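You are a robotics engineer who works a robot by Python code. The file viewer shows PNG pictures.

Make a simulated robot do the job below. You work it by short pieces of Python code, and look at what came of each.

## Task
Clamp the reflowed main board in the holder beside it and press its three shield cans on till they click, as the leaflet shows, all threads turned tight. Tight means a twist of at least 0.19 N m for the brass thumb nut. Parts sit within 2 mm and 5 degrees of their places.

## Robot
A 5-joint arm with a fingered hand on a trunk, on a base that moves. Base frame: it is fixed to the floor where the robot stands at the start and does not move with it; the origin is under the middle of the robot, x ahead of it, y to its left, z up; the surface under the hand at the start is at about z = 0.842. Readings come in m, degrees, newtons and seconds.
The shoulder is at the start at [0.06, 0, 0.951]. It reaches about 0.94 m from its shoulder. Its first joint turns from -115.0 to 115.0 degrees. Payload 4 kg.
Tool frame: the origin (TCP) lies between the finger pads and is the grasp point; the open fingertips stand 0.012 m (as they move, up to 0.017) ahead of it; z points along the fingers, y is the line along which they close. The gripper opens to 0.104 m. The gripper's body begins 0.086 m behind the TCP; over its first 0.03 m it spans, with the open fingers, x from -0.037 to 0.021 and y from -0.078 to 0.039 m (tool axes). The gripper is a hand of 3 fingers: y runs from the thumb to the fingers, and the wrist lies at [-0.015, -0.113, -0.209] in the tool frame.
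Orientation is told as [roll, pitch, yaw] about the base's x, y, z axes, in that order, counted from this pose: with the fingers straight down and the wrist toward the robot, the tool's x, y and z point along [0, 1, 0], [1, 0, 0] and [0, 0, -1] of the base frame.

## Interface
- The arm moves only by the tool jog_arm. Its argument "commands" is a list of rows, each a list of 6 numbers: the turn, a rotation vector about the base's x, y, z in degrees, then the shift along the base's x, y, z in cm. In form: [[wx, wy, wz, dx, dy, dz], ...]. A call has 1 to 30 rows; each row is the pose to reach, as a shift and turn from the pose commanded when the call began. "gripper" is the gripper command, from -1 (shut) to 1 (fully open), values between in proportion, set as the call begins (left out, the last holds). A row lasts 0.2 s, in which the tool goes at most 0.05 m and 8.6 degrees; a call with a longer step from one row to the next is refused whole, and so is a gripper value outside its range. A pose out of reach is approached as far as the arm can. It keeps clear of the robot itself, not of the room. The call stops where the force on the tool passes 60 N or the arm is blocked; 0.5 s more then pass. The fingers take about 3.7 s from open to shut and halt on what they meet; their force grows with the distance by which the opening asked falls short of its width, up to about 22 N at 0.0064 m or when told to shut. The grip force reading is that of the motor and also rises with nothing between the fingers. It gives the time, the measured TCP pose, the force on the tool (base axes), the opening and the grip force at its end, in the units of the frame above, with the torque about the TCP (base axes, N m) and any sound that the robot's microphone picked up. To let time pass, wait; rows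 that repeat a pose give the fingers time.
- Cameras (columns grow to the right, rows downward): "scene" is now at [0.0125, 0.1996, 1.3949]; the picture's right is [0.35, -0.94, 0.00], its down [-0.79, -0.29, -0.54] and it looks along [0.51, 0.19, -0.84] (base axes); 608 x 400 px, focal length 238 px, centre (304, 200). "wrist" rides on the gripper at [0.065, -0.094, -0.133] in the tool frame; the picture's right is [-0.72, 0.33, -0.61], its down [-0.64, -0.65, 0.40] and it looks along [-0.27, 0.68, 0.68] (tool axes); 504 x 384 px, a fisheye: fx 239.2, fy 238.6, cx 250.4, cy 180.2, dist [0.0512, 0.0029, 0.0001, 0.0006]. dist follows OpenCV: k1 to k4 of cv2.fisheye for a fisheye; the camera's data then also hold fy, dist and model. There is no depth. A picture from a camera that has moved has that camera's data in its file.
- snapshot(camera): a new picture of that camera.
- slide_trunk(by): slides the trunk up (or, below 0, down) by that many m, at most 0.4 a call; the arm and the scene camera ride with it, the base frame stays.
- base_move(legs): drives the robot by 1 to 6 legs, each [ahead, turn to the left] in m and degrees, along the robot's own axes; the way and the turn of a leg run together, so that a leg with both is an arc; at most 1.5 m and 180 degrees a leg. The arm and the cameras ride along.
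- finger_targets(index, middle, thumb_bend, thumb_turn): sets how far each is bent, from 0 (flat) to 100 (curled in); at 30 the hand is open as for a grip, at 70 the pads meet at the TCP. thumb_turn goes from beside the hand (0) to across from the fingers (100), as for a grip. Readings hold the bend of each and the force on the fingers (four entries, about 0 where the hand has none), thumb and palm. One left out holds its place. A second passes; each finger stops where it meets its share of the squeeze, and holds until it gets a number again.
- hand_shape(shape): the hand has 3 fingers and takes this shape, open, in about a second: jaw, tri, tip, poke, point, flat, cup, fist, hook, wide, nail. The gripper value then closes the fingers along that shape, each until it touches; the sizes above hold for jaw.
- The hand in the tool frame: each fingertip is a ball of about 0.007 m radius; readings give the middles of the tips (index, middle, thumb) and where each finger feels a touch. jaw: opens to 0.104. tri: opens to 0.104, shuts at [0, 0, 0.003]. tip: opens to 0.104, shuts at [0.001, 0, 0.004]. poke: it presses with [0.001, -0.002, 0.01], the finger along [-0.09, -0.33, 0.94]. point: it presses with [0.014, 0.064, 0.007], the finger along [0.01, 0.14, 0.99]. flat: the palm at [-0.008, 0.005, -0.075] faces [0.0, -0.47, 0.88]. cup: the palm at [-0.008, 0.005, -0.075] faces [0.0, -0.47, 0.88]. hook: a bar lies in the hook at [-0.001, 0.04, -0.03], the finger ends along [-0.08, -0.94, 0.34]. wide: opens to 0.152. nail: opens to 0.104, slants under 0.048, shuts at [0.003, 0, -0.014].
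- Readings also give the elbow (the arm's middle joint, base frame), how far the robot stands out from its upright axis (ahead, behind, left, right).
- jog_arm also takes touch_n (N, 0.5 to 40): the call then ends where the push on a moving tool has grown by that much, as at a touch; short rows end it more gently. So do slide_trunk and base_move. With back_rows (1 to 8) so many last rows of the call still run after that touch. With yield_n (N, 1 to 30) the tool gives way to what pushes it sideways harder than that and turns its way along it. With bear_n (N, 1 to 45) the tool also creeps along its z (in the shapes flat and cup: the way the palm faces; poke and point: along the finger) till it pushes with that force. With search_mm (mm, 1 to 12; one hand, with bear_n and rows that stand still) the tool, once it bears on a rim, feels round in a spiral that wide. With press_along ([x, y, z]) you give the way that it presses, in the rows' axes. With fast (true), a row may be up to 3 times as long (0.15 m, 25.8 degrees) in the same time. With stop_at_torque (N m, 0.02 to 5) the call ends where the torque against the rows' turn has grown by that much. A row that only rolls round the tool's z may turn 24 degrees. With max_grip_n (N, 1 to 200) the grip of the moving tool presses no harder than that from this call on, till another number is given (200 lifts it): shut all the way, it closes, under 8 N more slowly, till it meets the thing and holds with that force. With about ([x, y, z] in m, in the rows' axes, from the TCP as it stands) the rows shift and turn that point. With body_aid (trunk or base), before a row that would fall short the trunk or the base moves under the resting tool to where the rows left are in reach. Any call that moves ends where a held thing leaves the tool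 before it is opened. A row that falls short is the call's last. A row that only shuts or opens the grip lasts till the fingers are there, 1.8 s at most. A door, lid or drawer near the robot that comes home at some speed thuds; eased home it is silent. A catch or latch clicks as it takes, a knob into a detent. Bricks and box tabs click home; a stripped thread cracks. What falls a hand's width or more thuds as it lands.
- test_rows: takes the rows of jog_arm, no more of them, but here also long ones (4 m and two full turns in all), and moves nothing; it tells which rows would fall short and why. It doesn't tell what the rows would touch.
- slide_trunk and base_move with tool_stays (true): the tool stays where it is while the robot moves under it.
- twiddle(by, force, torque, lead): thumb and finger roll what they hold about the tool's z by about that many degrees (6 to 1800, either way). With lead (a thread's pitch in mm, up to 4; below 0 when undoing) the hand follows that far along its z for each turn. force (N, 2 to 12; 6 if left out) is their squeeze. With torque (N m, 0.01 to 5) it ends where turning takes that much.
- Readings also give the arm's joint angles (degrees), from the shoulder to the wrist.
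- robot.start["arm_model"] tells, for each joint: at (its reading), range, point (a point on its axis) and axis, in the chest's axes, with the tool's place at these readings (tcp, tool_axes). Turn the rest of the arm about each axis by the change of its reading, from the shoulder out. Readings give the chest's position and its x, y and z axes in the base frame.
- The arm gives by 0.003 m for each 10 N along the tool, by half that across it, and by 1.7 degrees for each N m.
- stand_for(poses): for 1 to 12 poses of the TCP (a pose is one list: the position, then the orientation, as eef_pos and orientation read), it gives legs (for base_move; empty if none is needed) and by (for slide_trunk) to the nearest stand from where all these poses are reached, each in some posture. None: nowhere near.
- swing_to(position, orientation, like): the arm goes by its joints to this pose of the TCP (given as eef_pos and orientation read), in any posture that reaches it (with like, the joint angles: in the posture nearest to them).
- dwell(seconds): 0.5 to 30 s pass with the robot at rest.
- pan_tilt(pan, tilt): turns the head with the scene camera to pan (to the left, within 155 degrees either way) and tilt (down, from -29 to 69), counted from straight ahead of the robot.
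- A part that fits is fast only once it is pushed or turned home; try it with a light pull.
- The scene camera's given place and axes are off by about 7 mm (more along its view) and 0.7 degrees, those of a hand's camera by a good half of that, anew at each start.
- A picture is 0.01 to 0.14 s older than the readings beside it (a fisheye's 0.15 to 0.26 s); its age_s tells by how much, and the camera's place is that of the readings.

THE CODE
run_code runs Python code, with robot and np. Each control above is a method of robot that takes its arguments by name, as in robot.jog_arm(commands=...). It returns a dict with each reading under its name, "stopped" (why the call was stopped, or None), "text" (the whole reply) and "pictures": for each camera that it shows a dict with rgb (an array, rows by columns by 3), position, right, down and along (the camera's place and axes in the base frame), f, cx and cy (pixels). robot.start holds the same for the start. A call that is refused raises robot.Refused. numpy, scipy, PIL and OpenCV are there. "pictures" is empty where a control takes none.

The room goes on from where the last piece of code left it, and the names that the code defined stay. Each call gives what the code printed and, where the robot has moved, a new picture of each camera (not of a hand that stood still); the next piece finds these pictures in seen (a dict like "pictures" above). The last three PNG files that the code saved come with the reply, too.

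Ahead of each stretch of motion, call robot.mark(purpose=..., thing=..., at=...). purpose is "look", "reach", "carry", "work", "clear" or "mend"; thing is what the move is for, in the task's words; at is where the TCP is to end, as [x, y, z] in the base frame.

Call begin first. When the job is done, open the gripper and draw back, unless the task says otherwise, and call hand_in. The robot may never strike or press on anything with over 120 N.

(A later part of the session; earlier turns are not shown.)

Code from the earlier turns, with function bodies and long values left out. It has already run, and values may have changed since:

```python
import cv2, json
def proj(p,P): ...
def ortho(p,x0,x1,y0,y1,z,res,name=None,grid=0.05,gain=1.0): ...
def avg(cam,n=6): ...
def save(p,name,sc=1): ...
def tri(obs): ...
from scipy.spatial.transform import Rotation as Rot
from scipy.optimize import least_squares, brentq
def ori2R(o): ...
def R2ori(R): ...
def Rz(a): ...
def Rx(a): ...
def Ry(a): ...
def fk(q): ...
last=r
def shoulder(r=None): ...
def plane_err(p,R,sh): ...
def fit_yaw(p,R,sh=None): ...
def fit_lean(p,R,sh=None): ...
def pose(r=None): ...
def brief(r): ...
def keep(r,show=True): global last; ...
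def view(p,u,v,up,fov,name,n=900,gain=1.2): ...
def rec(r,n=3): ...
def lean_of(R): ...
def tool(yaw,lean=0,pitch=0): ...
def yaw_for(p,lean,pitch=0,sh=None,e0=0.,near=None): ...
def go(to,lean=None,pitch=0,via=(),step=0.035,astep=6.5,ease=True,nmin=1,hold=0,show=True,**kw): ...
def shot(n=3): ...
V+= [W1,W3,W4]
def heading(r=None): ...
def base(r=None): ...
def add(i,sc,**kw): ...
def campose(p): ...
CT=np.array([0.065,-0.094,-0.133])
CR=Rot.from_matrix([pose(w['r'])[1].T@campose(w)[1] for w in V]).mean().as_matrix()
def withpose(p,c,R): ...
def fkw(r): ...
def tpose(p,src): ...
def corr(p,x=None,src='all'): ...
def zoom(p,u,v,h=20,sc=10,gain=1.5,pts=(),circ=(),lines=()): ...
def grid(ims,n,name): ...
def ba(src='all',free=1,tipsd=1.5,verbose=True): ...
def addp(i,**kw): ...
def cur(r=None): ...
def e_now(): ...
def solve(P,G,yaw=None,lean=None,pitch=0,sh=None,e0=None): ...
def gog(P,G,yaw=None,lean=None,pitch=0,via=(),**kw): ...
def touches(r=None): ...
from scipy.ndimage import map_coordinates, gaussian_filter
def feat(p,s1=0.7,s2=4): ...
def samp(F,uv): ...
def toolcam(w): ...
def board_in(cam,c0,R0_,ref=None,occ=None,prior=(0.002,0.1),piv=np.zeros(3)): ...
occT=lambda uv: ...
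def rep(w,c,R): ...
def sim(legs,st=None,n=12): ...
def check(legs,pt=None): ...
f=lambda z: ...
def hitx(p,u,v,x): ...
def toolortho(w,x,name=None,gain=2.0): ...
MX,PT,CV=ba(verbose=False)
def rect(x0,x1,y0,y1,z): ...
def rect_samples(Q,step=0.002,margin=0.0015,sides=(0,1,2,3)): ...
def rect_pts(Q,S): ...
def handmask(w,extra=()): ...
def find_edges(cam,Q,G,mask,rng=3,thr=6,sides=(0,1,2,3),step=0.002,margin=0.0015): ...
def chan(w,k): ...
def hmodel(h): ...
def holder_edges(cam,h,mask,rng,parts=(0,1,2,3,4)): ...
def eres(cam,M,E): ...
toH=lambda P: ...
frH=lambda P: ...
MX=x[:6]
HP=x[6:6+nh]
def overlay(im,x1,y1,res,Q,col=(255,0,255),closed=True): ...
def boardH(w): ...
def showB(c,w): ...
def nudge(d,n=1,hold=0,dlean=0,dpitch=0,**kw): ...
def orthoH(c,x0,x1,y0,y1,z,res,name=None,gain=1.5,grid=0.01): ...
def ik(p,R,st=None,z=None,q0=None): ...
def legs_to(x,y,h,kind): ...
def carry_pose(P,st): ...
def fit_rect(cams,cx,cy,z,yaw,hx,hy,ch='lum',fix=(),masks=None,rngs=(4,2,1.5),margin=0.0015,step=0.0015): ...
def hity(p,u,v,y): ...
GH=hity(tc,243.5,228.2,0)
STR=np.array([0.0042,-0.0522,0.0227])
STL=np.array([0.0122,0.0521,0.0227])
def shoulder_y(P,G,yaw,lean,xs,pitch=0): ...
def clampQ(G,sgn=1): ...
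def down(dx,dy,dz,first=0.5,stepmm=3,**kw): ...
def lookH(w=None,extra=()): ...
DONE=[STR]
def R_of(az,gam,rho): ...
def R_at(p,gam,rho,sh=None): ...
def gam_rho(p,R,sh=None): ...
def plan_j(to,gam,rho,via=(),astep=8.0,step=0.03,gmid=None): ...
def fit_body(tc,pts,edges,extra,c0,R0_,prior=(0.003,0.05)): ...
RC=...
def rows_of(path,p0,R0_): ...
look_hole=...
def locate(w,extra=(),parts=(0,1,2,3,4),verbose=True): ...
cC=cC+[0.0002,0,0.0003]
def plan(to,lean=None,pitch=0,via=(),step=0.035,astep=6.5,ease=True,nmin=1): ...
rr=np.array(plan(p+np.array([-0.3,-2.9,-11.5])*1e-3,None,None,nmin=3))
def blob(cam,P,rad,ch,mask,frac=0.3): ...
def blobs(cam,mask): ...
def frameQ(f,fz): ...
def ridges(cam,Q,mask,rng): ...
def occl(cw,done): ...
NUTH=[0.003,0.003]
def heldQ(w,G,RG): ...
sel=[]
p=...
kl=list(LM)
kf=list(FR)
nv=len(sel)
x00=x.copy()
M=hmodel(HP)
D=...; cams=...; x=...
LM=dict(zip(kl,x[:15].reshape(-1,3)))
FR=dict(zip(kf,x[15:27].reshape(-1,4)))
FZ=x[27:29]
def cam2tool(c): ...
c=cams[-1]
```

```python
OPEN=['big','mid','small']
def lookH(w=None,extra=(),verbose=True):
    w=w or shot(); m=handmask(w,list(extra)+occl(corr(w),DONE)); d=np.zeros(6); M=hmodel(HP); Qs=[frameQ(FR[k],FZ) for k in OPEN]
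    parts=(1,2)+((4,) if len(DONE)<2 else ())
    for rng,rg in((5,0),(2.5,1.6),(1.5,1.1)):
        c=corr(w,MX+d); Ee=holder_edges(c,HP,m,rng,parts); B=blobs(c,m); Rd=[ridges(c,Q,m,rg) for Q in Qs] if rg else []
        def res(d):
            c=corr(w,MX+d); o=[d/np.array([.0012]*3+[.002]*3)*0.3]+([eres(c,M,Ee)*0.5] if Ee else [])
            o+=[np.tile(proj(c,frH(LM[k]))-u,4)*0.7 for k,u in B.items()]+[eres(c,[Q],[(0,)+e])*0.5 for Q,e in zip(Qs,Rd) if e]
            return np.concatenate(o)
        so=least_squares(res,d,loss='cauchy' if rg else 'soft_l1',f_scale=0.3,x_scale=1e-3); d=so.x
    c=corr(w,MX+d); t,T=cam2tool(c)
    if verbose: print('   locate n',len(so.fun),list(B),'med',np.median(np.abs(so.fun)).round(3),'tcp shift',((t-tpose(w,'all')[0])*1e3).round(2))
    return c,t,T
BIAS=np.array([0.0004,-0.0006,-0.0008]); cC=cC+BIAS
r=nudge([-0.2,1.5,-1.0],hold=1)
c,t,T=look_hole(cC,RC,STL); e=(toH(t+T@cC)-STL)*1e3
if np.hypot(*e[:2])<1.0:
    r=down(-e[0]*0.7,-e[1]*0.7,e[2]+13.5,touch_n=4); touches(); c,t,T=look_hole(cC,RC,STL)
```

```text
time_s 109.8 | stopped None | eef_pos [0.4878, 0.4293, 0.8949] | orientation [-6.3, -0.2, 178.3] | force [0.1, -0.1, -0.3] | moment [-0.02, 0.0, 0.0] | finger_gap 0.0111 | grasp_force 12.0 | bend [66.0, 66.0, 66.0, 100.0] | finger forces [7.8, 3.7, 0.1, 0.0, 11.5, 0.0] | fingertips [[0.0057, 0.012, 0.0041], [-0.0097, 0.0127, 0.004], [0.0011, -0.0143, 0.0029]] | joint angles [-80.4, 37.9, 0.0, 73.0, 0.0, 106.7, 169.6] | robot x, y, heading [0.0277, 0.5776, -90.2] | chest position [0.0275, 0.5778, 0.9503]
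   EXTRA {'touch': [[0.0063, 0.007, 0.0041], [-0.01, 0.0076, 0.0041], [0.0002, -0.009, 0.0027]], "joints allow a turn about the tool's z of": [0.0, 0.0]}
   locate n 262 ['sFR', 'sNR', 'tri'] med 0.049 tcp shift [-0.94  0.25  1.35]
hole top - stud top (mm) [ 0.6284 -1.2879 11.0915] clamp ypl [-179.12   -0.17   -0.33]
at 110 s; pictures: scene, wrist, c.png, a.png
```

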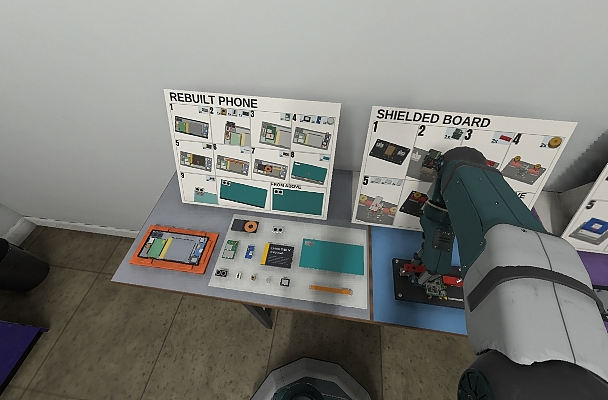

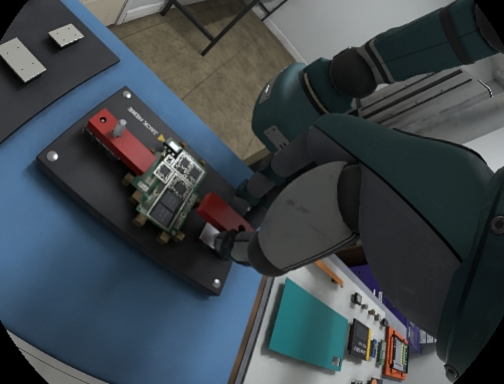

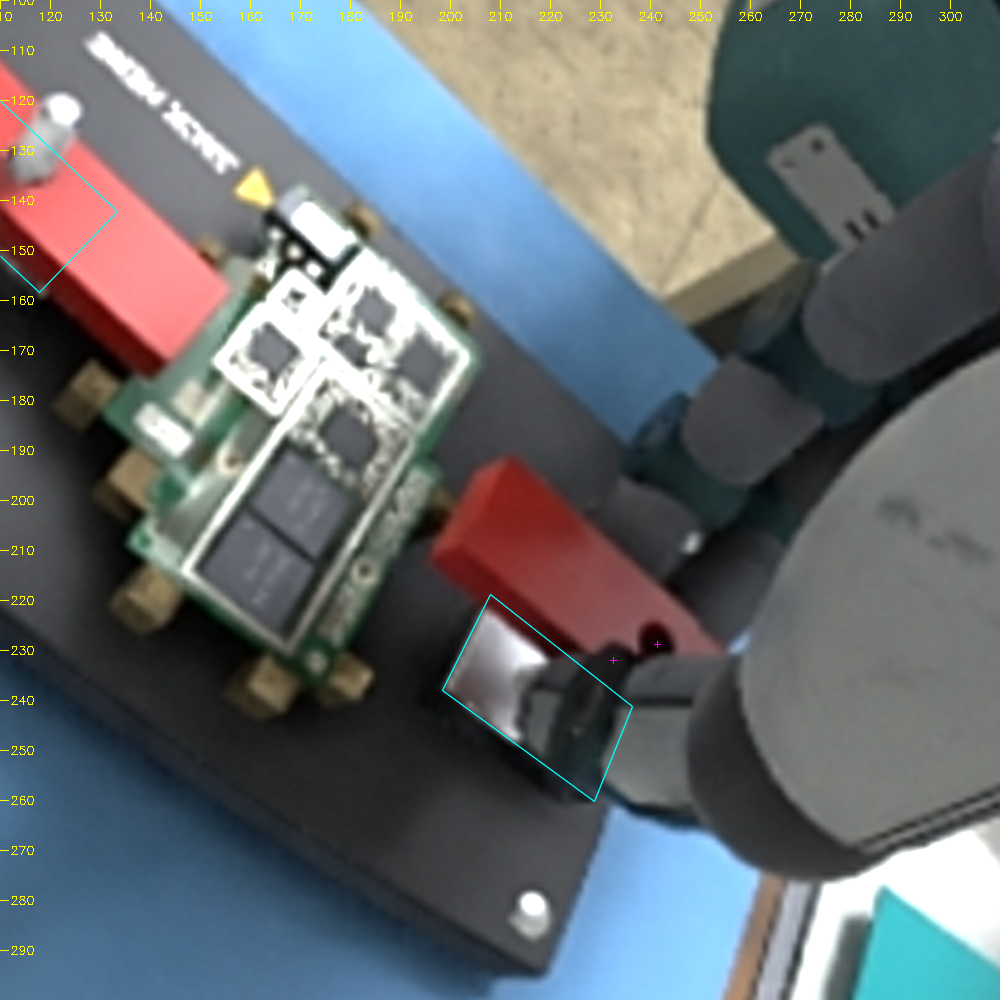

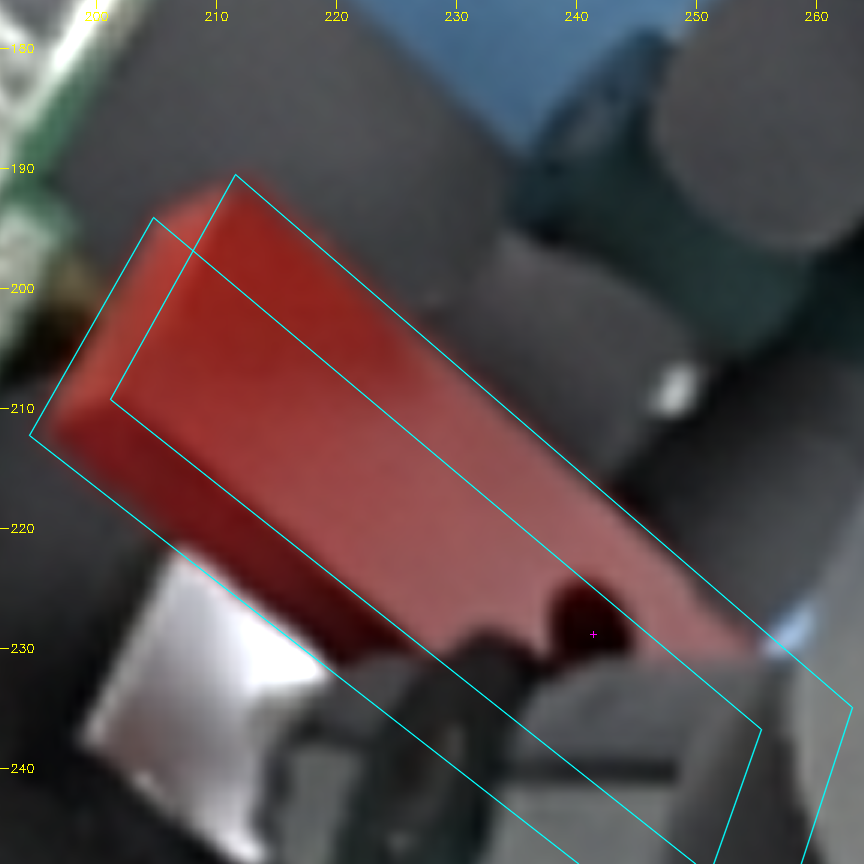

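```python
r=down(-0.5,1.1,24.0,touch_n=4); touches(); c,t,T=look_hole(cC,RC,STL)
```

```text
time_s 112.4 | stopped stopped in row 9: the force on the tool changed by as much as was asked; the commanded pose now lies on the row's line, as far along as the tool got | eef_pos [0.4867, 0.4292, 0.8728] | orientation [-6.3, -0.1, 178.3] | force [0.5, 0.6, 1.5] | moment [0.02, 0.02, -0.02] | finger_gap 0.0111 | grasp_force 12.4 | bend [67.0, 66.0, 65.0, 100.0] | finger forces [7.9, 3.8, 0.0, 0.0, 12.6, 0.0] | fingertips [[0.0061, 0.0112, 0.0042], [-0.0097, 0.0127, 0.004], [0.0011, -0.0143, 0.0029]] | joint angles [-80.5, 38.9, 0.0, 75.1, 0.0, 103.6, 169.7] | robot x, y, heading [0.0277, 0.5776, -90.2] | chest position [0.0274, 0.5779, 0.9503]
   EXTRA {'touch': [[0.0059, 0.0066, 0.0035], [-0.0095, 0.0076, 0.0037], [0.0014, -0.0091, 0.004]], "joints allow a turn about the tool's z of": [0.0, 0.0], 'stopped in row 9': "the force on the tool changed by as much as was asked; the commanded pose now lies on the row's line, as far along as the tool got"}
   touch world [0.4799 0.4245 0.8676] rel. to tip (world axes, mm) [ 4.6036 -0.009   0.7049]
   touch world [0.4793 0.4399 0.8691] rel. to tip (world axes, mm) [ 5.0921 -0.377   0.2622]
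   touch world [0.4957 0.4286 0.8676] rel. to tip (world axes, mm) [-5.2061 -0.0295 -1.1118]
   locate n 251 ['sFR', 'sNR', 'tri'] med 0.05 tcp shift [-1.08  0.67  0.48]
hole top - stud top (mm) [ -0.3629   0.1124 -12.3559] clamp ypl [-179.04   -0.08   -0.17]
at 112 s; pictures: scene, wrist, c.png, a.png
```

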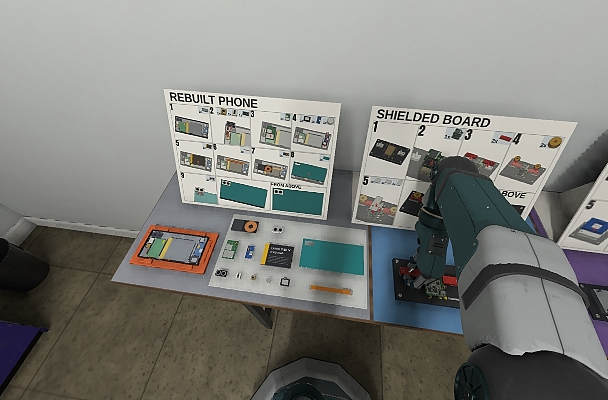

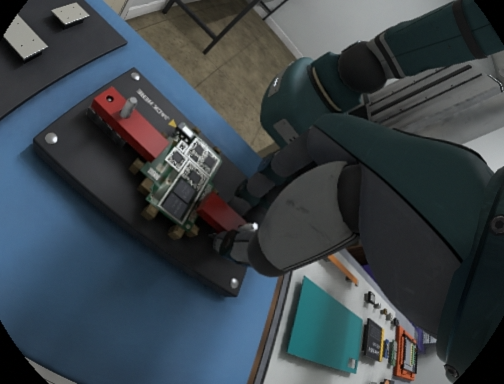

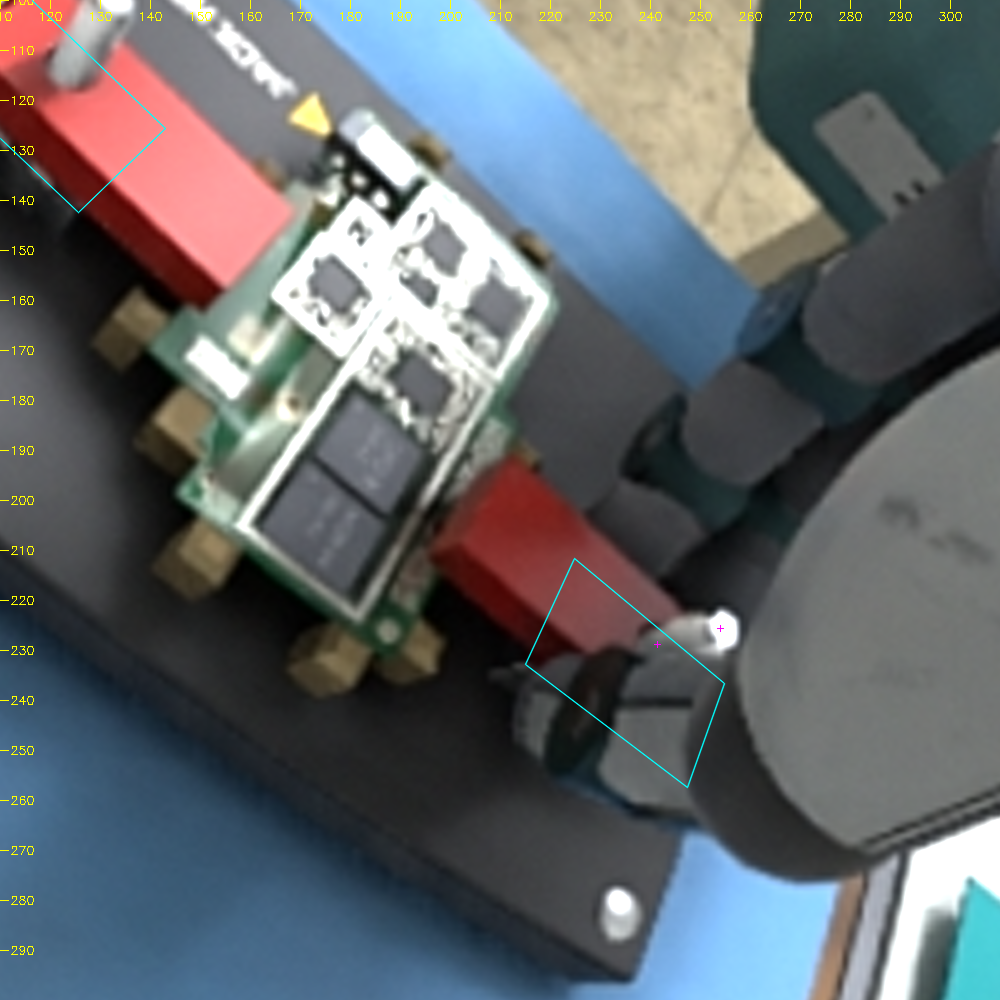

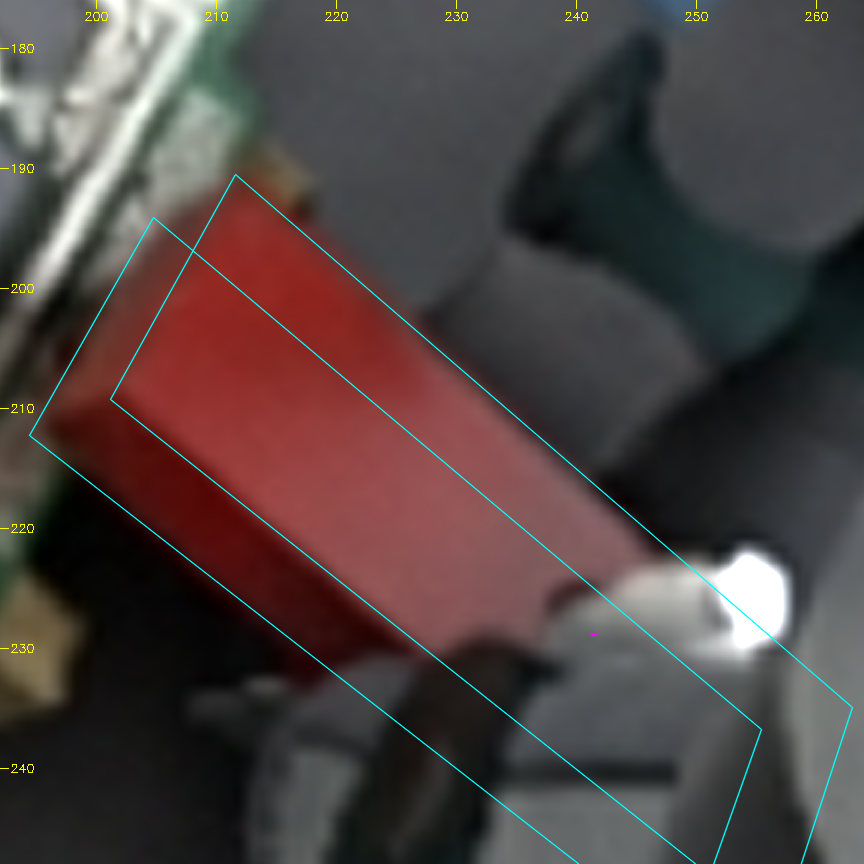

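```python
robot.mark(purpose='clear',thing='second red clamp',at=list(t+[0,0,0.035]))
r=keep(robot.jog_arm(commands=[[0,0,0,0,0,0.05]],gripper=-0.56),False)
r=keep(robot.jog_arm(commands=[[0,0,0,0,0,z] for z in(0.6,1.9,3.4)]),False)
DONE=[STR,STL]; c,t,T=lookH()
im=orthoH(c,-0.04,0.04,-0.08,0.08,0.0087,0.00014)
for S in DONE: overlay(im,0.04,0.08,0.00014,rect(S[0]-.008,S[0]+.008,S[1]*1.37,S[1]*0.385,0))
grid([im],1,'a.png')
NUT=[np.array([0.4802,0.1620,0.861]),np.array([0.4462,0.1020,0.861])]
robot.mark(purpose='reach',thing='first brass thumb nut',at=list(NUT[0]))
rows,q=plan_j(NUT[0]+[0,0,0.04],53,0,via=[[0.487,0.41,0.93],[0.482,0.2,0.93]]); tt=robot.test_rows(commands=rows)['text']; print(tt)
if tt.startswith('every'):
    r=keep(robot.jog_arm(commands=rows,gripper=0.2))
    r=keep(robot.hand_shape(shape='tip'))
    keep(robot.pan_tilt(pan=62,tilt=55),False)
    w=shot(); cw=corr(w); ortho(cw,0.42,0.51,0.08,0.19,0.861,0.00012,'b.png',grid=0.01,gain=1.4)
```

```text
locate n 244 ['sFR', 'sNR', 'tri'] med 0.049 tcp shift [-0.79 -0.2  -5.9 ]
every row is in reach
fingertips at the last pose, as now bent (base frame): [[0.497, 0.155, 0.897], [0.487, 0.141, 0.897], [0.464, 0.175, 0.898]]
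time_s 119.5 | stopped None | eef_pos [0.4802, 0.1612, 0.9008] | orientation [0.1, -0.2, -39.8] | force [0.2, -0.6, 0.1] | moment [-0.06, -0.03, 0.0] | finger_gap 0.0627 | grasp_force 0.0 | bend [46.0, 46.0, 46.0, 100.0] | finger forces [0.0, 0.0, 0.0, 0.0, 0.0, 0.0] | fingertips [[0.0053, 0.0379, 0.0042], [-0.011, 0.0381, 0.0048], [-0.0008, -0.0388, 0.0036]] | joint angles [-50.6, 18.0, 0.0, 103.4, 0.0, 21.5, 0.0] | robot x, y, heading [0.0277, 0.5776, -90.2] | chest position [0.0274, 0.5778, 0.9503]
   EXTRA {"joints allow a turn about the tool's z of": [0.0, 0.0]}
time_s 120.4 | stopped None | eef_pos [0.4801, 0.1614, 0.9011] | orientation [0.2, -0.2, -39.9] | force [0.3, -0.2, -0.5] | moment [-0.01, -0.04, -0.04] | finger_gap 0.096 | grasp_force 0.0 | bend [31.0, 90.0, 34.0, 98.0] | finger forces [0.0, 0.0, 0.0, 0.0, 0.0, 0.1] | fingertips [[0.0001, 0.0565, 0.0034], [-0.0085, -0.0036, -0.041], [-0.0001, -0.0595, 0.0016]] | joint angles [-50.6, 17.9, 0.0, 103.4, 0.0, 21.6, 0.1] | robot x, y, heading [0.0277, 0.5776, -90.2] | chest position [0.0274, 0.5778, 0.9503]
at 122 s; pictures: scene, wrist, a.png, b.png
```

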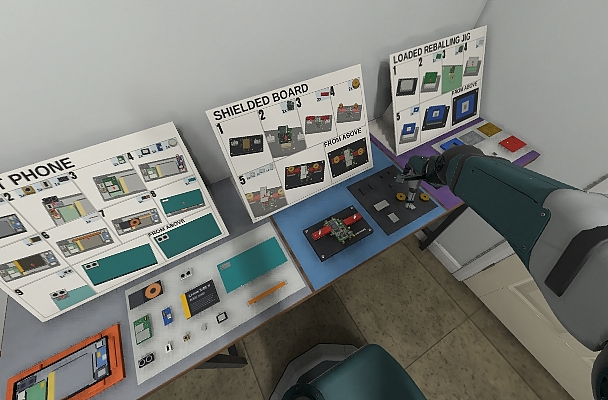

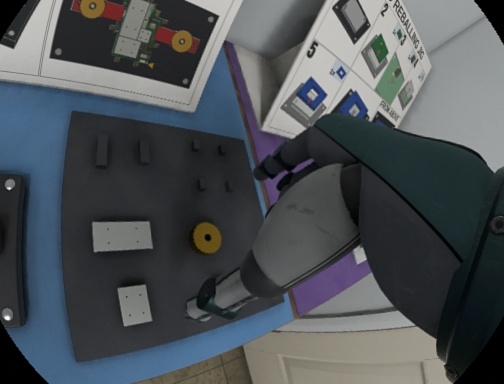

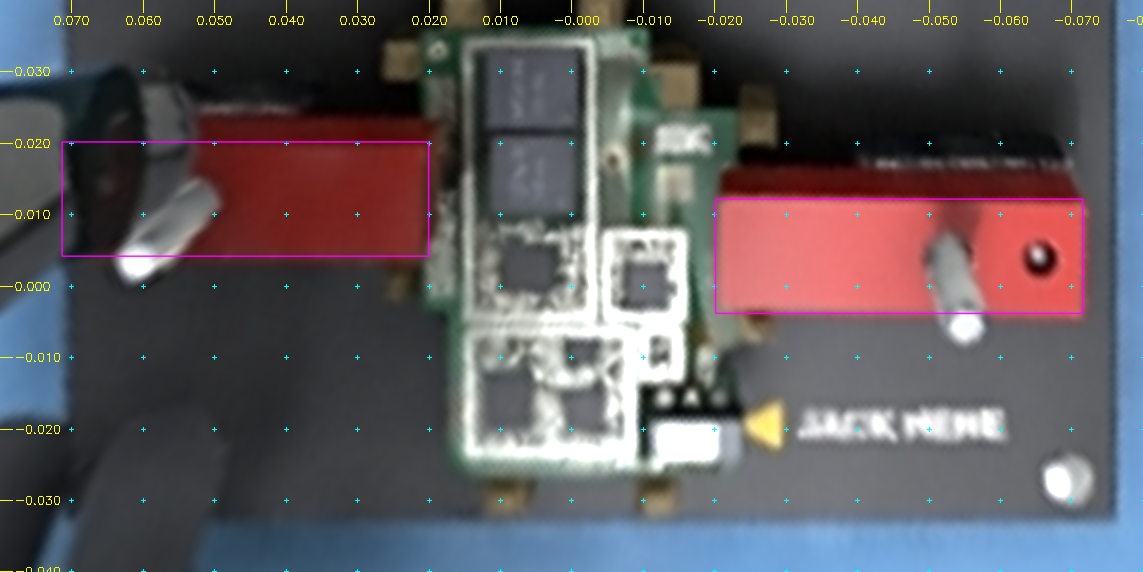

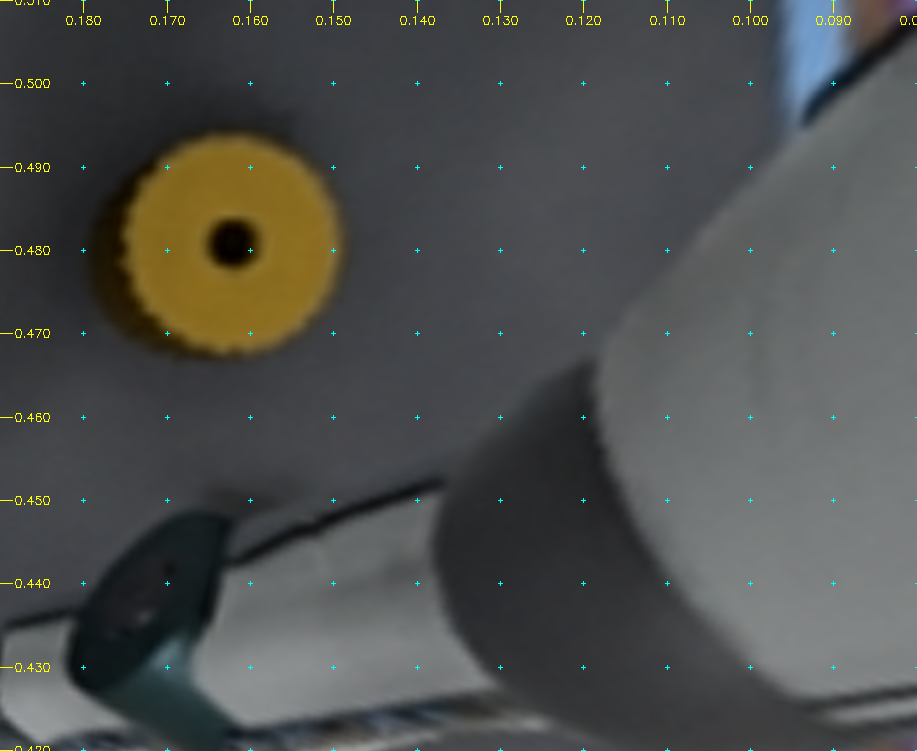

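```python
import time
def shot(n=3):
    time.sleep(0.3); w=avg('wrist',n); w['r']=last; V.append(w); return w
GT=np.array([0,0,0.0035]); Pn=np.array([0.4805,0.1621,0.8565])
r=gog(Pn,GT,lean=0,nmin=9,gripper=-0.25,hold=1); touches()
r=keep(robot.jog_arm(commands=[[0]*6]*2,gripper=-1,max_grip_n=10)); touches()
Wn0=shot()
robot.mark(purpose='carry',thing='first brass thumb nut',at=list(frH(STR+[0,0,0.008])))
r=gog(frH(STR+[0,0,0.021]),GT,lean=0,via=[Pn+[0,0,0.06],Pn+[0,0.02,0.065],frH(STR+[0,-0.03,0.03])],step=0.025,hold=1); touches()
def circ(r,z=0,n=36): a=np.linspace(0,2*np.pi,n,endpoint=False); return np.c_[r*np.cos(a),r*np.sin(a),np.full(n,z)]
w=shot(); grid([zoom(Wn0,234,222,30,12,1.8),zoom(w,234,222,30,12,1.8)],2,'a.png')
```

```text
time_s 126.9 | stopped None | eef_pos [0.4802, 0.1632, 0.8607] | orientation [0.2, -0.2, -39.9] | force [0.2, 0.7, 0.3] | moment [-0.01, 0.01, -0.01] | finger_gap 0.0361 | grasp_force 0.0 | bend [54.0, 93.0, 56.0, 100.0] | finger forces [0.1, 0.1, 0.1, 0.0, 0.0, 0.1] | fingertips [[-0.0004, 0.0265, 0.0038], [-0.0084, -0.0036, -0.0474], [-0.0004, -0.0263, 0.0031]] | joint angles [-50.8, 21.0, 0.0, 106.2, 0.0, 15.7, 0.2] | robot x, y, heading [0.0277, 0.5776, -90.2] | chest position [0.0273, 0.5778, 0.9503]
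   EXTRA {"joints allow a turn about the tool's z of": [0.0, 0.0]}
   G at [0.4804 0.1631 0.8568] yaw,pitch,lean [-39.75  -0.12   0.14]
time_s 128.6 | stopped None | eef_pos [0.4802, 0.1632, 0.8605] | orientation [0.2, -0.2, -39.9] | force [-0.5, 0.0, 0.5] | moment [-0.01, -0.03, -0.02] | finger_gap 0.0179 | grasp_force 10.0 | bend [62.0, 98.0, 63.0, 100.0] | finger forces [9.3, 0.1, 0.0, 0.0, 9.4, 0.0] | fingertips [[0.0007, 0.0161, 0.004], [-0.0093, -0.0036, -0.0538], [0.0005, -0.0175, 0.0029]] | joint angles [-50.7, 21.0, 0.0, 106.2, 0.0, 15.7, 0.2] | robot x, y, heading [0.0277, 0.5776, -90.2] | chest position [0.0274, 0.5778, 0.9503]
   EXTRA {'mean force': [0.09, 0.08, 0.25], 'touch': [[-0.0007, 0.0112, 0.004], None, [-0.0003, -0.0126, 0.0033]], "joints allow a turn about the tool's z of": [0.0, 0.0]}
   touch world [0.4883 0.155  0.8563] rel. to tip (world axes, mm) [-4.6607  2.061  -0.0134]
   touch world [0.4703 0.1706 0.8569] rel. to tip (world axes, mm) [ 3.2537 -3.751  -0.3918]
time_s 131.9 | stopped None | eef_pos [0.4809, 0.3289, 0.913] | orientation [-0.2, 0.3, -24.0] | force [-0.1, -0.6, -0.6] | moment [0.0, 0.0, 0.02] | finger_gap 0.0179 | grasp_force 10.5 | bend [62.0, 100.0, 63.0, 100.0] | finger forces [9.2, 0.0, 0.0, 0.1, 9.2, 0.0] | fingertips [[0.0007, 0.0161, 0.004], [-0.0095, -0.0035, -0.0586], [0.0005, -0.0175, 0.0029]] | joint angles [-66.0, 4.4, 0.0, 119.1, 0.0, 19.8, -0.4] | robot x, y, heading [0.0277, 0.5776, -90.2] | chest position [0.0274, 0.5778, 0.9503]
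   EXTRA {'touch': [[-0.0004, 0.0122, 0.0044], None, [0.0006, -0.0119, 0.0028]], "joints allow a turn about the tool's z of": [0.0, 0.0]}
   G at [0.4814 0.3288 0.9084] yaw,pitch,lean [-24.01   0.3   -0.22]
   touch world [0.4924 0.3235 0.9074] rel. to tip (world axes, mm) [-4.0127  0.5813 -0.3751]
   touch world [0.4708 0.3342 0.9091] rel. to tip (world axes, mm) [ 5.1568 -2.1869  0.0699]
at 132 s; pictures: scene, wrist, a.png
```

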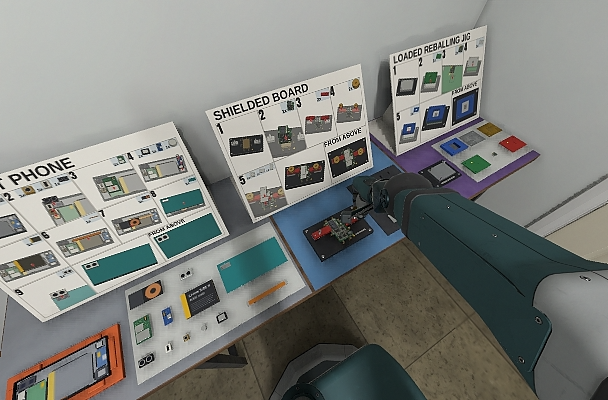

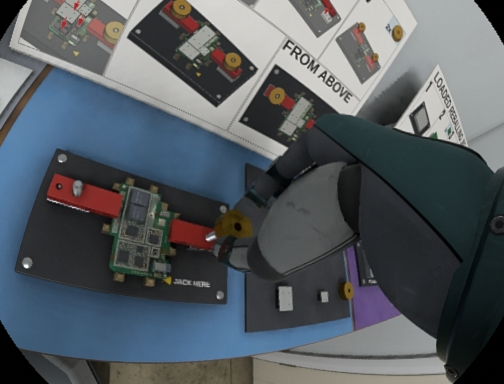

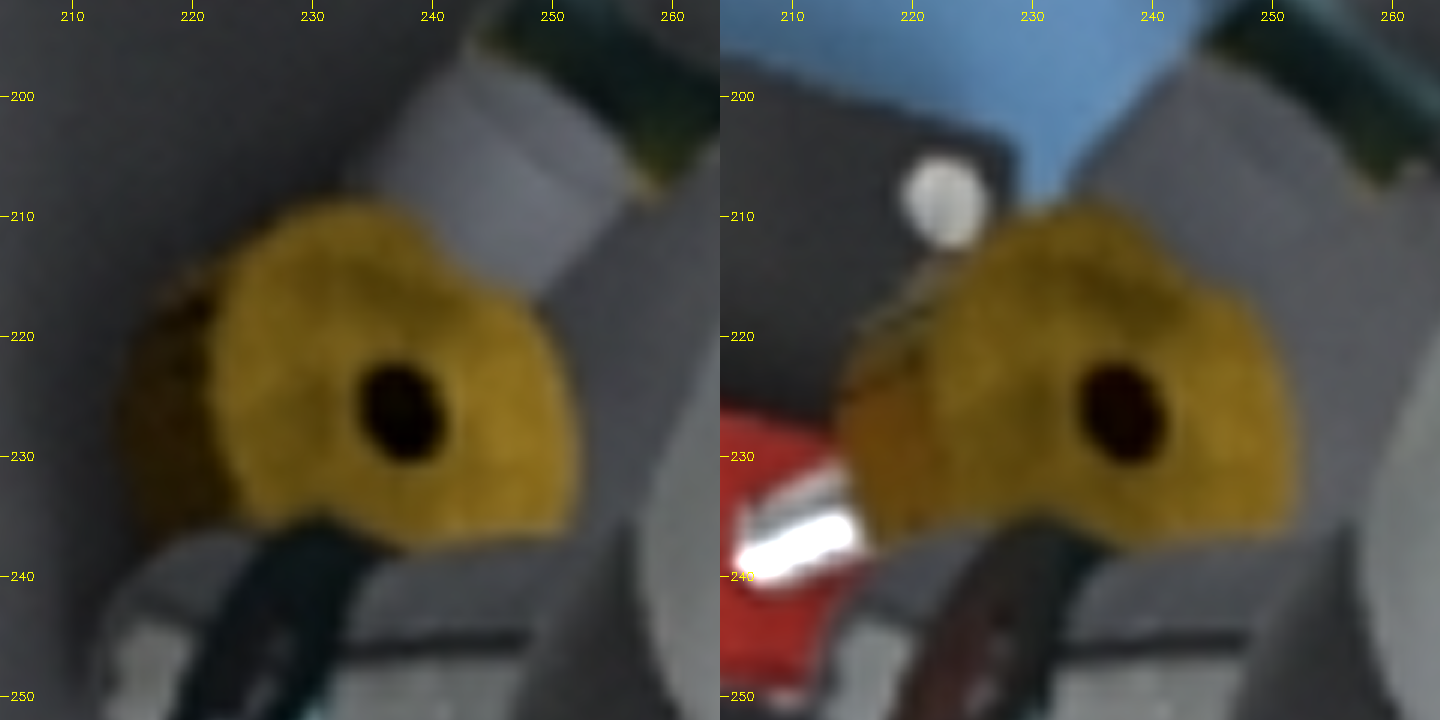

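```python
GNt=hity(toolcam(w),237.5,226.4,-0.0003)+BIAS*0.7; print(GNt)
def look_nut(ST,w=None,G=None):
    G=GNt if G is None else G
    w=w or shot(); tc=toolcam(w); c,t,T=lookH(w,[proj(tc,G+np.vstack([circ(.013),circ(.013,.014)]))]); e=(toH(t+T@G)-ST)*1e3
    print('nut top - stud top (mm)',e,np.round(lean_of(T),2))
    grid([zoom(c,225,215,60,8,1.8,lines=[proj(tc,G+circ(.013))],pts=[proj(c,frH(ST)),proj(tc,G)])],1,'c.png'); return c,t,T,e
c,t,T,e=look_nut(STR,w)
r=nudge([-e[0],-e[1],17.5-e[2]],n=2,hold=1,dlean=0.15,dpitch=-0.25); c,t,T,e=look_nut(STR)
if np.hypot(*e[:2])<1.2:
    r=down(-e[0],-e[1],15,touch_n=3,stepmm=2); touches(); c,t,T,e=look_nut(STR)
```

```text
[-0.0005 -0.0007 -0.0012]
   locate n 286 ['sFL', 'sNL', 'tri'] med 0.049 tcp shift [-0.51 -0.06  0.57]
nut top - stud top (mm) [-1.0553 -0.3657 26.3464] [-24.02   0.33  -0.14]
time_s 132.8 | stopped None | eef_pos [0.4818, 0.3284, 0.902] | orientation [-0.2, 0.3, -24.0] | force [0.6, -1.0, -0.2] | moment [-0.01, -0.01, 0.0] | finger_gap 0.0179 | grasp_force 10.3 | bend [62.0, 100.0, 63.0, 100.0] | finger forces [9.1, 0.0, 0.0, 0.1, 9.2, 0.1] | fingertips [[0.0007, 0.0161, 0.004], [-0.0095, -0.0035, -0.0586], [0.0005, -0.0175, 0.0029]] | joint angles [-66.0, 5.2, 0.0, 119.7, 0.0, 18.3, -0.3] | robot x, y, heading [0.0277, 0.5776, -90.2] | chest position [0.0274, 0.5778, 0.9503]
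   EXTRA {'touch': [[0.0002, 0.012, 0.0041], None, [-0.0007, -0.0117, 0.0031]], "joints allow a turn about the tool's z of": [0.0, 0.0]}
   locate n 292 ['sFL', 'sNL', 'tri'] med 0.049 tcp shift [-0.61  0.12  0.45]
nut top - stud top (mm) [-0.3644 -0.348  16.9761] [-24.05   0.33  -0.08]
time_s 135.4 | stopped stopped in row 9: the force on the tool changed by as much as was asked; the commanded pose now lies on the row's line, as far along as the tool got | eef_pos [0.4821, 0.329, 0.8916] | orientation [-0.2, 0.3, -24.0] | force [-1.3, -0.8, 0.3] | moment [0.04, -0.01, 0.02] | finger_gap 0.0178 | grasp_force 10.0 | bend [62.0, 100.0, 63.0, 100.0] | finger forces [9.7, 0.1, 0.0, 0.0, 10.2, 0.1] | fingertips [[0.0007, 0.0161, 0.004], [-0.0095, -0.0035, -0.0586], [0.0005, -0.0175, 0.0029]] | joint angles [-66.1, 6.4, 0.0, 120.6, 0.0, 16.3, -0.3] | robot x, y, heading [0.0277, 0.5776, -90.2] | chest position [0.0273, 0.5778, 0.9502]
   EXTRA {'touch': [[-0.0001, 0.0121, 0.0038], None, [0.0005, -0.0134, 0.0027]], "joints allow a turn about the tool's z of": [0.0, 0.0], 'stopped in row 9': "the force on the tool changed by as much as was asked; the commanded pose now lies on the row's line, as far along as the tool got"}
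   touch world [0.4934 0.3241 0.8864] rel. to tip (world axes, mm) [-3.9786  0.895   0.222 ]
   touch world [0.4704 0.335  0.8877] rel. to tip (world axes, mm) [ 3.7471 -1.6663  0.1799]
   locate n 286 ['sFL', 'sNL', 'tri'] med 0.05 tcp shift [-0.02  0.05 -0.05]
nut top - stud top (mm) [0.4821 0.0033 4.1333] [-24.02   0.3   -0.06]
at 135 s; pictures: scene, wrist, c.png
```

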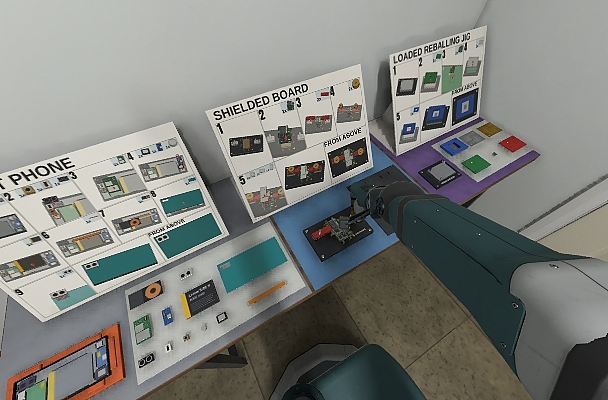

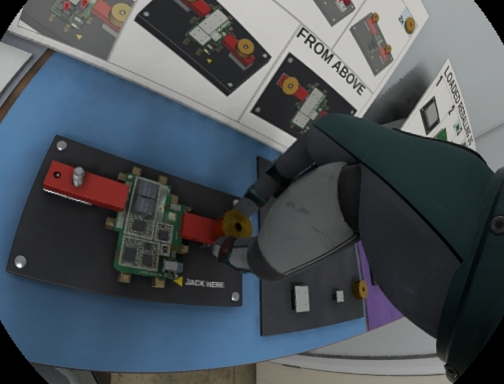

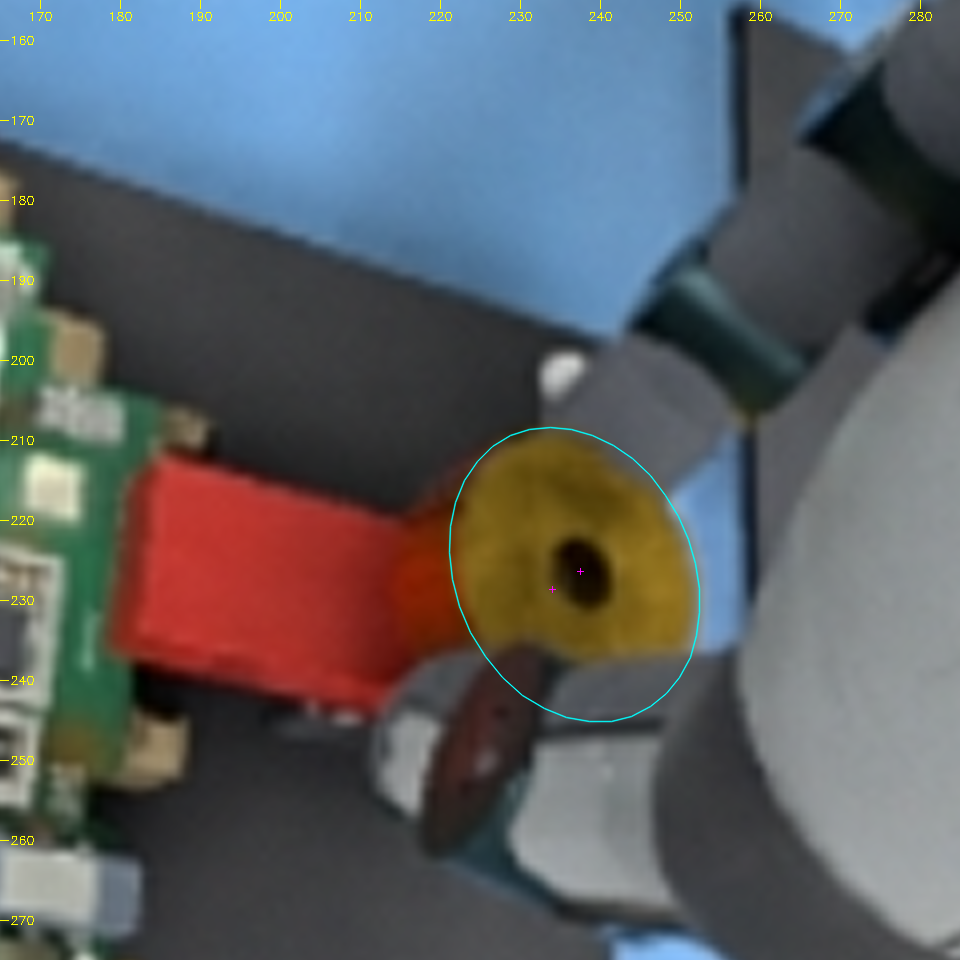

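```python
robot.mark(purpose='work',thing='first brass thumb nut',at=list(t-[0,0,0.003]))
NUTH[0]=0.013
r=down(-0.3,-0.1,1.0,first=0.5,touch_n=4)
r=keep(robot.twiddle(by=360,force=6,torque=0.12,lead=1.0)); print(r['text'][-500:])
c,t,T,e=look_nut(STR)
```

```text
time_s 136.0 | stopped None | eef_pos [0.4821, 0.329, 0.8914] | orientation [-0.2, 0.2, -24.0] | force [-0.5, 0.6, 2.9] | moment [0.01, -0.01, 0.01] | finger_gap 0.0178 | grasp_force 9.9 | bend [62.0, 100.0, 63.0, 100.0] | finger forces [9.8, 0.1, 0.1, 0.1, 10.4, 0.1] | fingertips [[0.0007, 0.0161, 0.004], [-0.0095, -0.0035, -0.0586], [0.0005, -0.0175, 0.0029]] | joint angles [-66.1, 6.4, 0.0, 120.6, 0.0, 16.2, -0.3] | robot x, y, heading [0.0277, 0.5776, -90.2] | chest position [0.0271, 0.5779, 0.9503]
   EXTRA {'touch': [[0.0003, 0.0119, 0.0037], None, [0.0, -0.0125, 0.0034]], "joints allow a turn about the tool's z of": [0.0, 0.0]}
time_s 156.5 | stopped None | eef_pos [0.4816, 0.3283, 0.8894] | orientation [-0.2, 0.3, -24.0] | force [-0.1, -0.4, -0.4] | moment [-0.02, 0.04, -0.02] | finger_gap 0.0247 | grasp_force 0.1 | bend [60.0, 96.0, 63.0, 100.0] | finger forces [0.0, 0.0, 0.0, 0.0, 0.0, 0.0] | fingertips [[0.0043, 0.0204, 0.004], [-0.009, -0.0029, -0.0516], [-0.0052, -0.0205, 0.0033]] | joint angles [-66.1, 6.5, 0.0, 120.8, 0.0, 15.9, -0.3] | robot x, y, heading [0.0277, 0.5777, -90.2] | chest position [0.0274, 0.5779, 0.9503]
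   EXTRA {'fingers rolled': 359.0, 'strokes': 10}
0]
fingertips: [[0.0043, 0.0204, 0.004], [-0.009, -0.0029, -0.0516], [-0.0052, -0.0205, 0.0033]]
joint angles: [-66.1, 6.5, 0.0, 120.8, 0.0, 15.9, -0.3]
elbow: [0.0915, 0.4861, 1.2833]
trunk travel left (down, up): [-0.464, 0.526]
robot x, y, heading: [0.0277, 0.5777, -90.2]
stands out: [0.286, 0.286, 0.504, 0.326]
chest position: [0.0274, 0.5779, 0.9503]
chest axes: [[-0.0054, -1.0, 0.0], [1.0, -0.0054, -0.0002], [0.0002, 0.0, 1.0]]
head pan, tilt: [62.0, 55.1]
fingers rolled: 359.0
strokes: 10
   locate n 286 ['sFL', 'sNL', 'tri'] med 0.05 tcp shift [ 0.01  0.45 -0.39]
nut top - stud top (mm) [0.4442 0.2771 2.0277] [-23.97   0.35  -0.02]
at 156 s; pictures: scene, wrist, c.png
```

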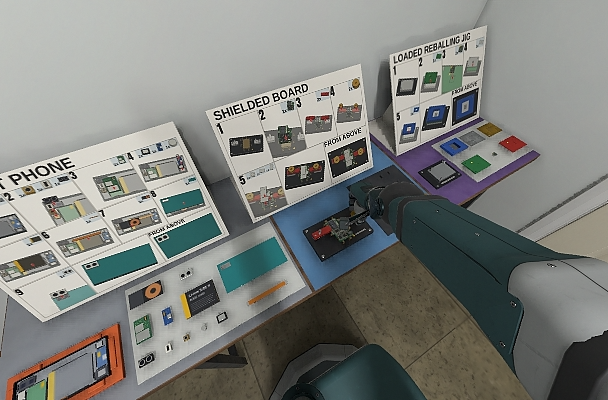

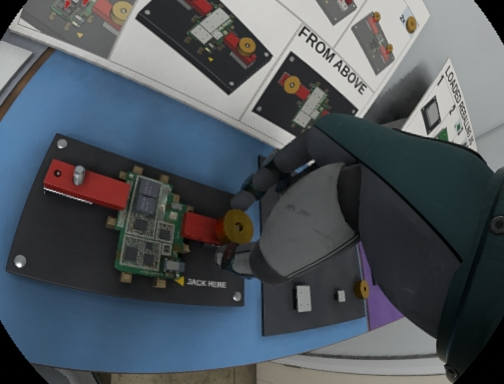

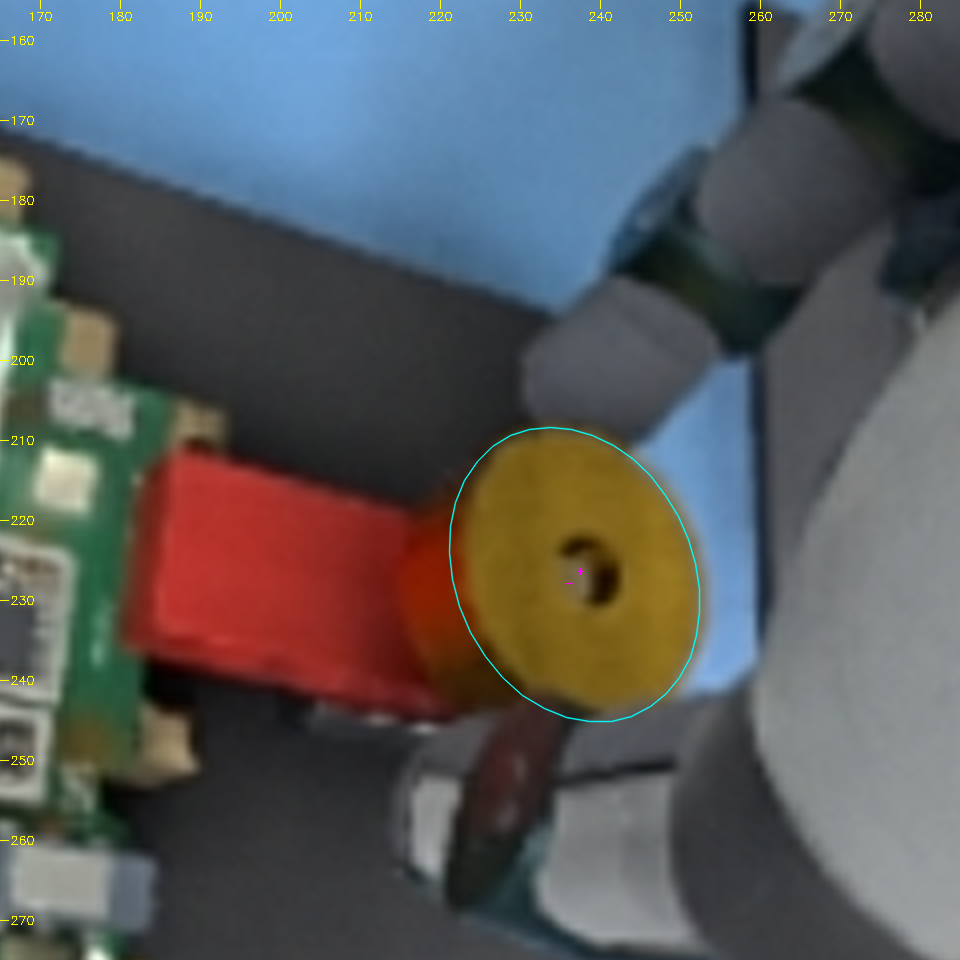

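```python
def nut_height(c,ST):
    "height of the nut's top over the stud's top, from its outline"
    G=chan(c,'yellow'); P=circ(0.013,0,72); n=P/0.013; vis=(frH(ST)-c['position'])[:2]; vis/=np.linalg.norm(vis); m=n[:,:2]@vis>0.3; best=[]
    for h in np.arange(-0.003,0.007,0.0001):
        a=proj(c,frH(ST+[0,0,h])+P[m]*0.95); b=proj(c,frH(ST+[0,0,h])+P[m]*1.05)
        best.append((np.mean(map_coordinates(G,[a[:,1],a[:,0]],order=1)-map_coordinates(G,[b[:,1],b[:,0]],order=1)),h))
    return round(max(best)[1]*1e3,1)
print(nut_height(c,STR))
r=keep(robot.twiddle(by=900,force=8,torque=0.25,lead=1.0)); print(r['text'][-300:])
c,t,T,e=look_nut(STR); print(nut_height(c,STR))
```

```text
2.4
time_s 201.1 | stopped the wrist has no room to roll | eef_pos [0.4826, 0.3289, 0.8865] | orientation [-0.2, 0.3, -24.0] | force [-1.9, 0.6, -0.4] | moment [-0.01, 0.03, -0.01] | finger_gap 0.019 | grasp_force 9.1 | bend [62.0, 100.0, 63.0, 100.0] | finger forces [7.9, 0.0, 0.0, 0.0, 9.1, 0.1] | fingertips [[0.0004, 0.017, 0.0035], [-0.0097, -0.003, -0.057], [0.0005, -0.0169, 0.0029]] | joint angles [-66.1, 6.7, 0.0, 121.1, 0.0, 15.5, -0.3] | robot x, y, heading [0.0277, 0.5776, -90.2] | chest position [0.0273, 0.5779, 0.9503]
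   EXTRA {'mean force': [-0.85, 0.43, -0.01], 'touch': [[0.0003, 0.0127, 0.0039], None, [0.0, -0.0121, 0.0027]], 'fingers rolled': 790.0, 'strokes': 19}
ading: [0.0277, 0.5776, -90.2]
stands out: [0.286, 0.286, 0.501, 0.326]
chest position: [0.0273, 0.5779, 0.9503]
chest axes: [[-0.0056, -1.0, 0.0001], [1.0, -0.0056, -0.0001], [0.0001, 0.0001, 1.0]]
head pan, tilt: [62.0, 55.1]
fingers rolled: 790.0
strokes: 19
stopped: the wrist has no room to roll
   locate n 288 ['sFL', 'sNL', 'tri'] med 0.053 tcp shift [-0.35  0.5  -0.29]
nut top - stud top (mm) [-0.3048  0.6301 -0.603 ] [-23.98   0.16   0.05]
-0.8
at 201 s; pictures: scene, wrist, c.png
```

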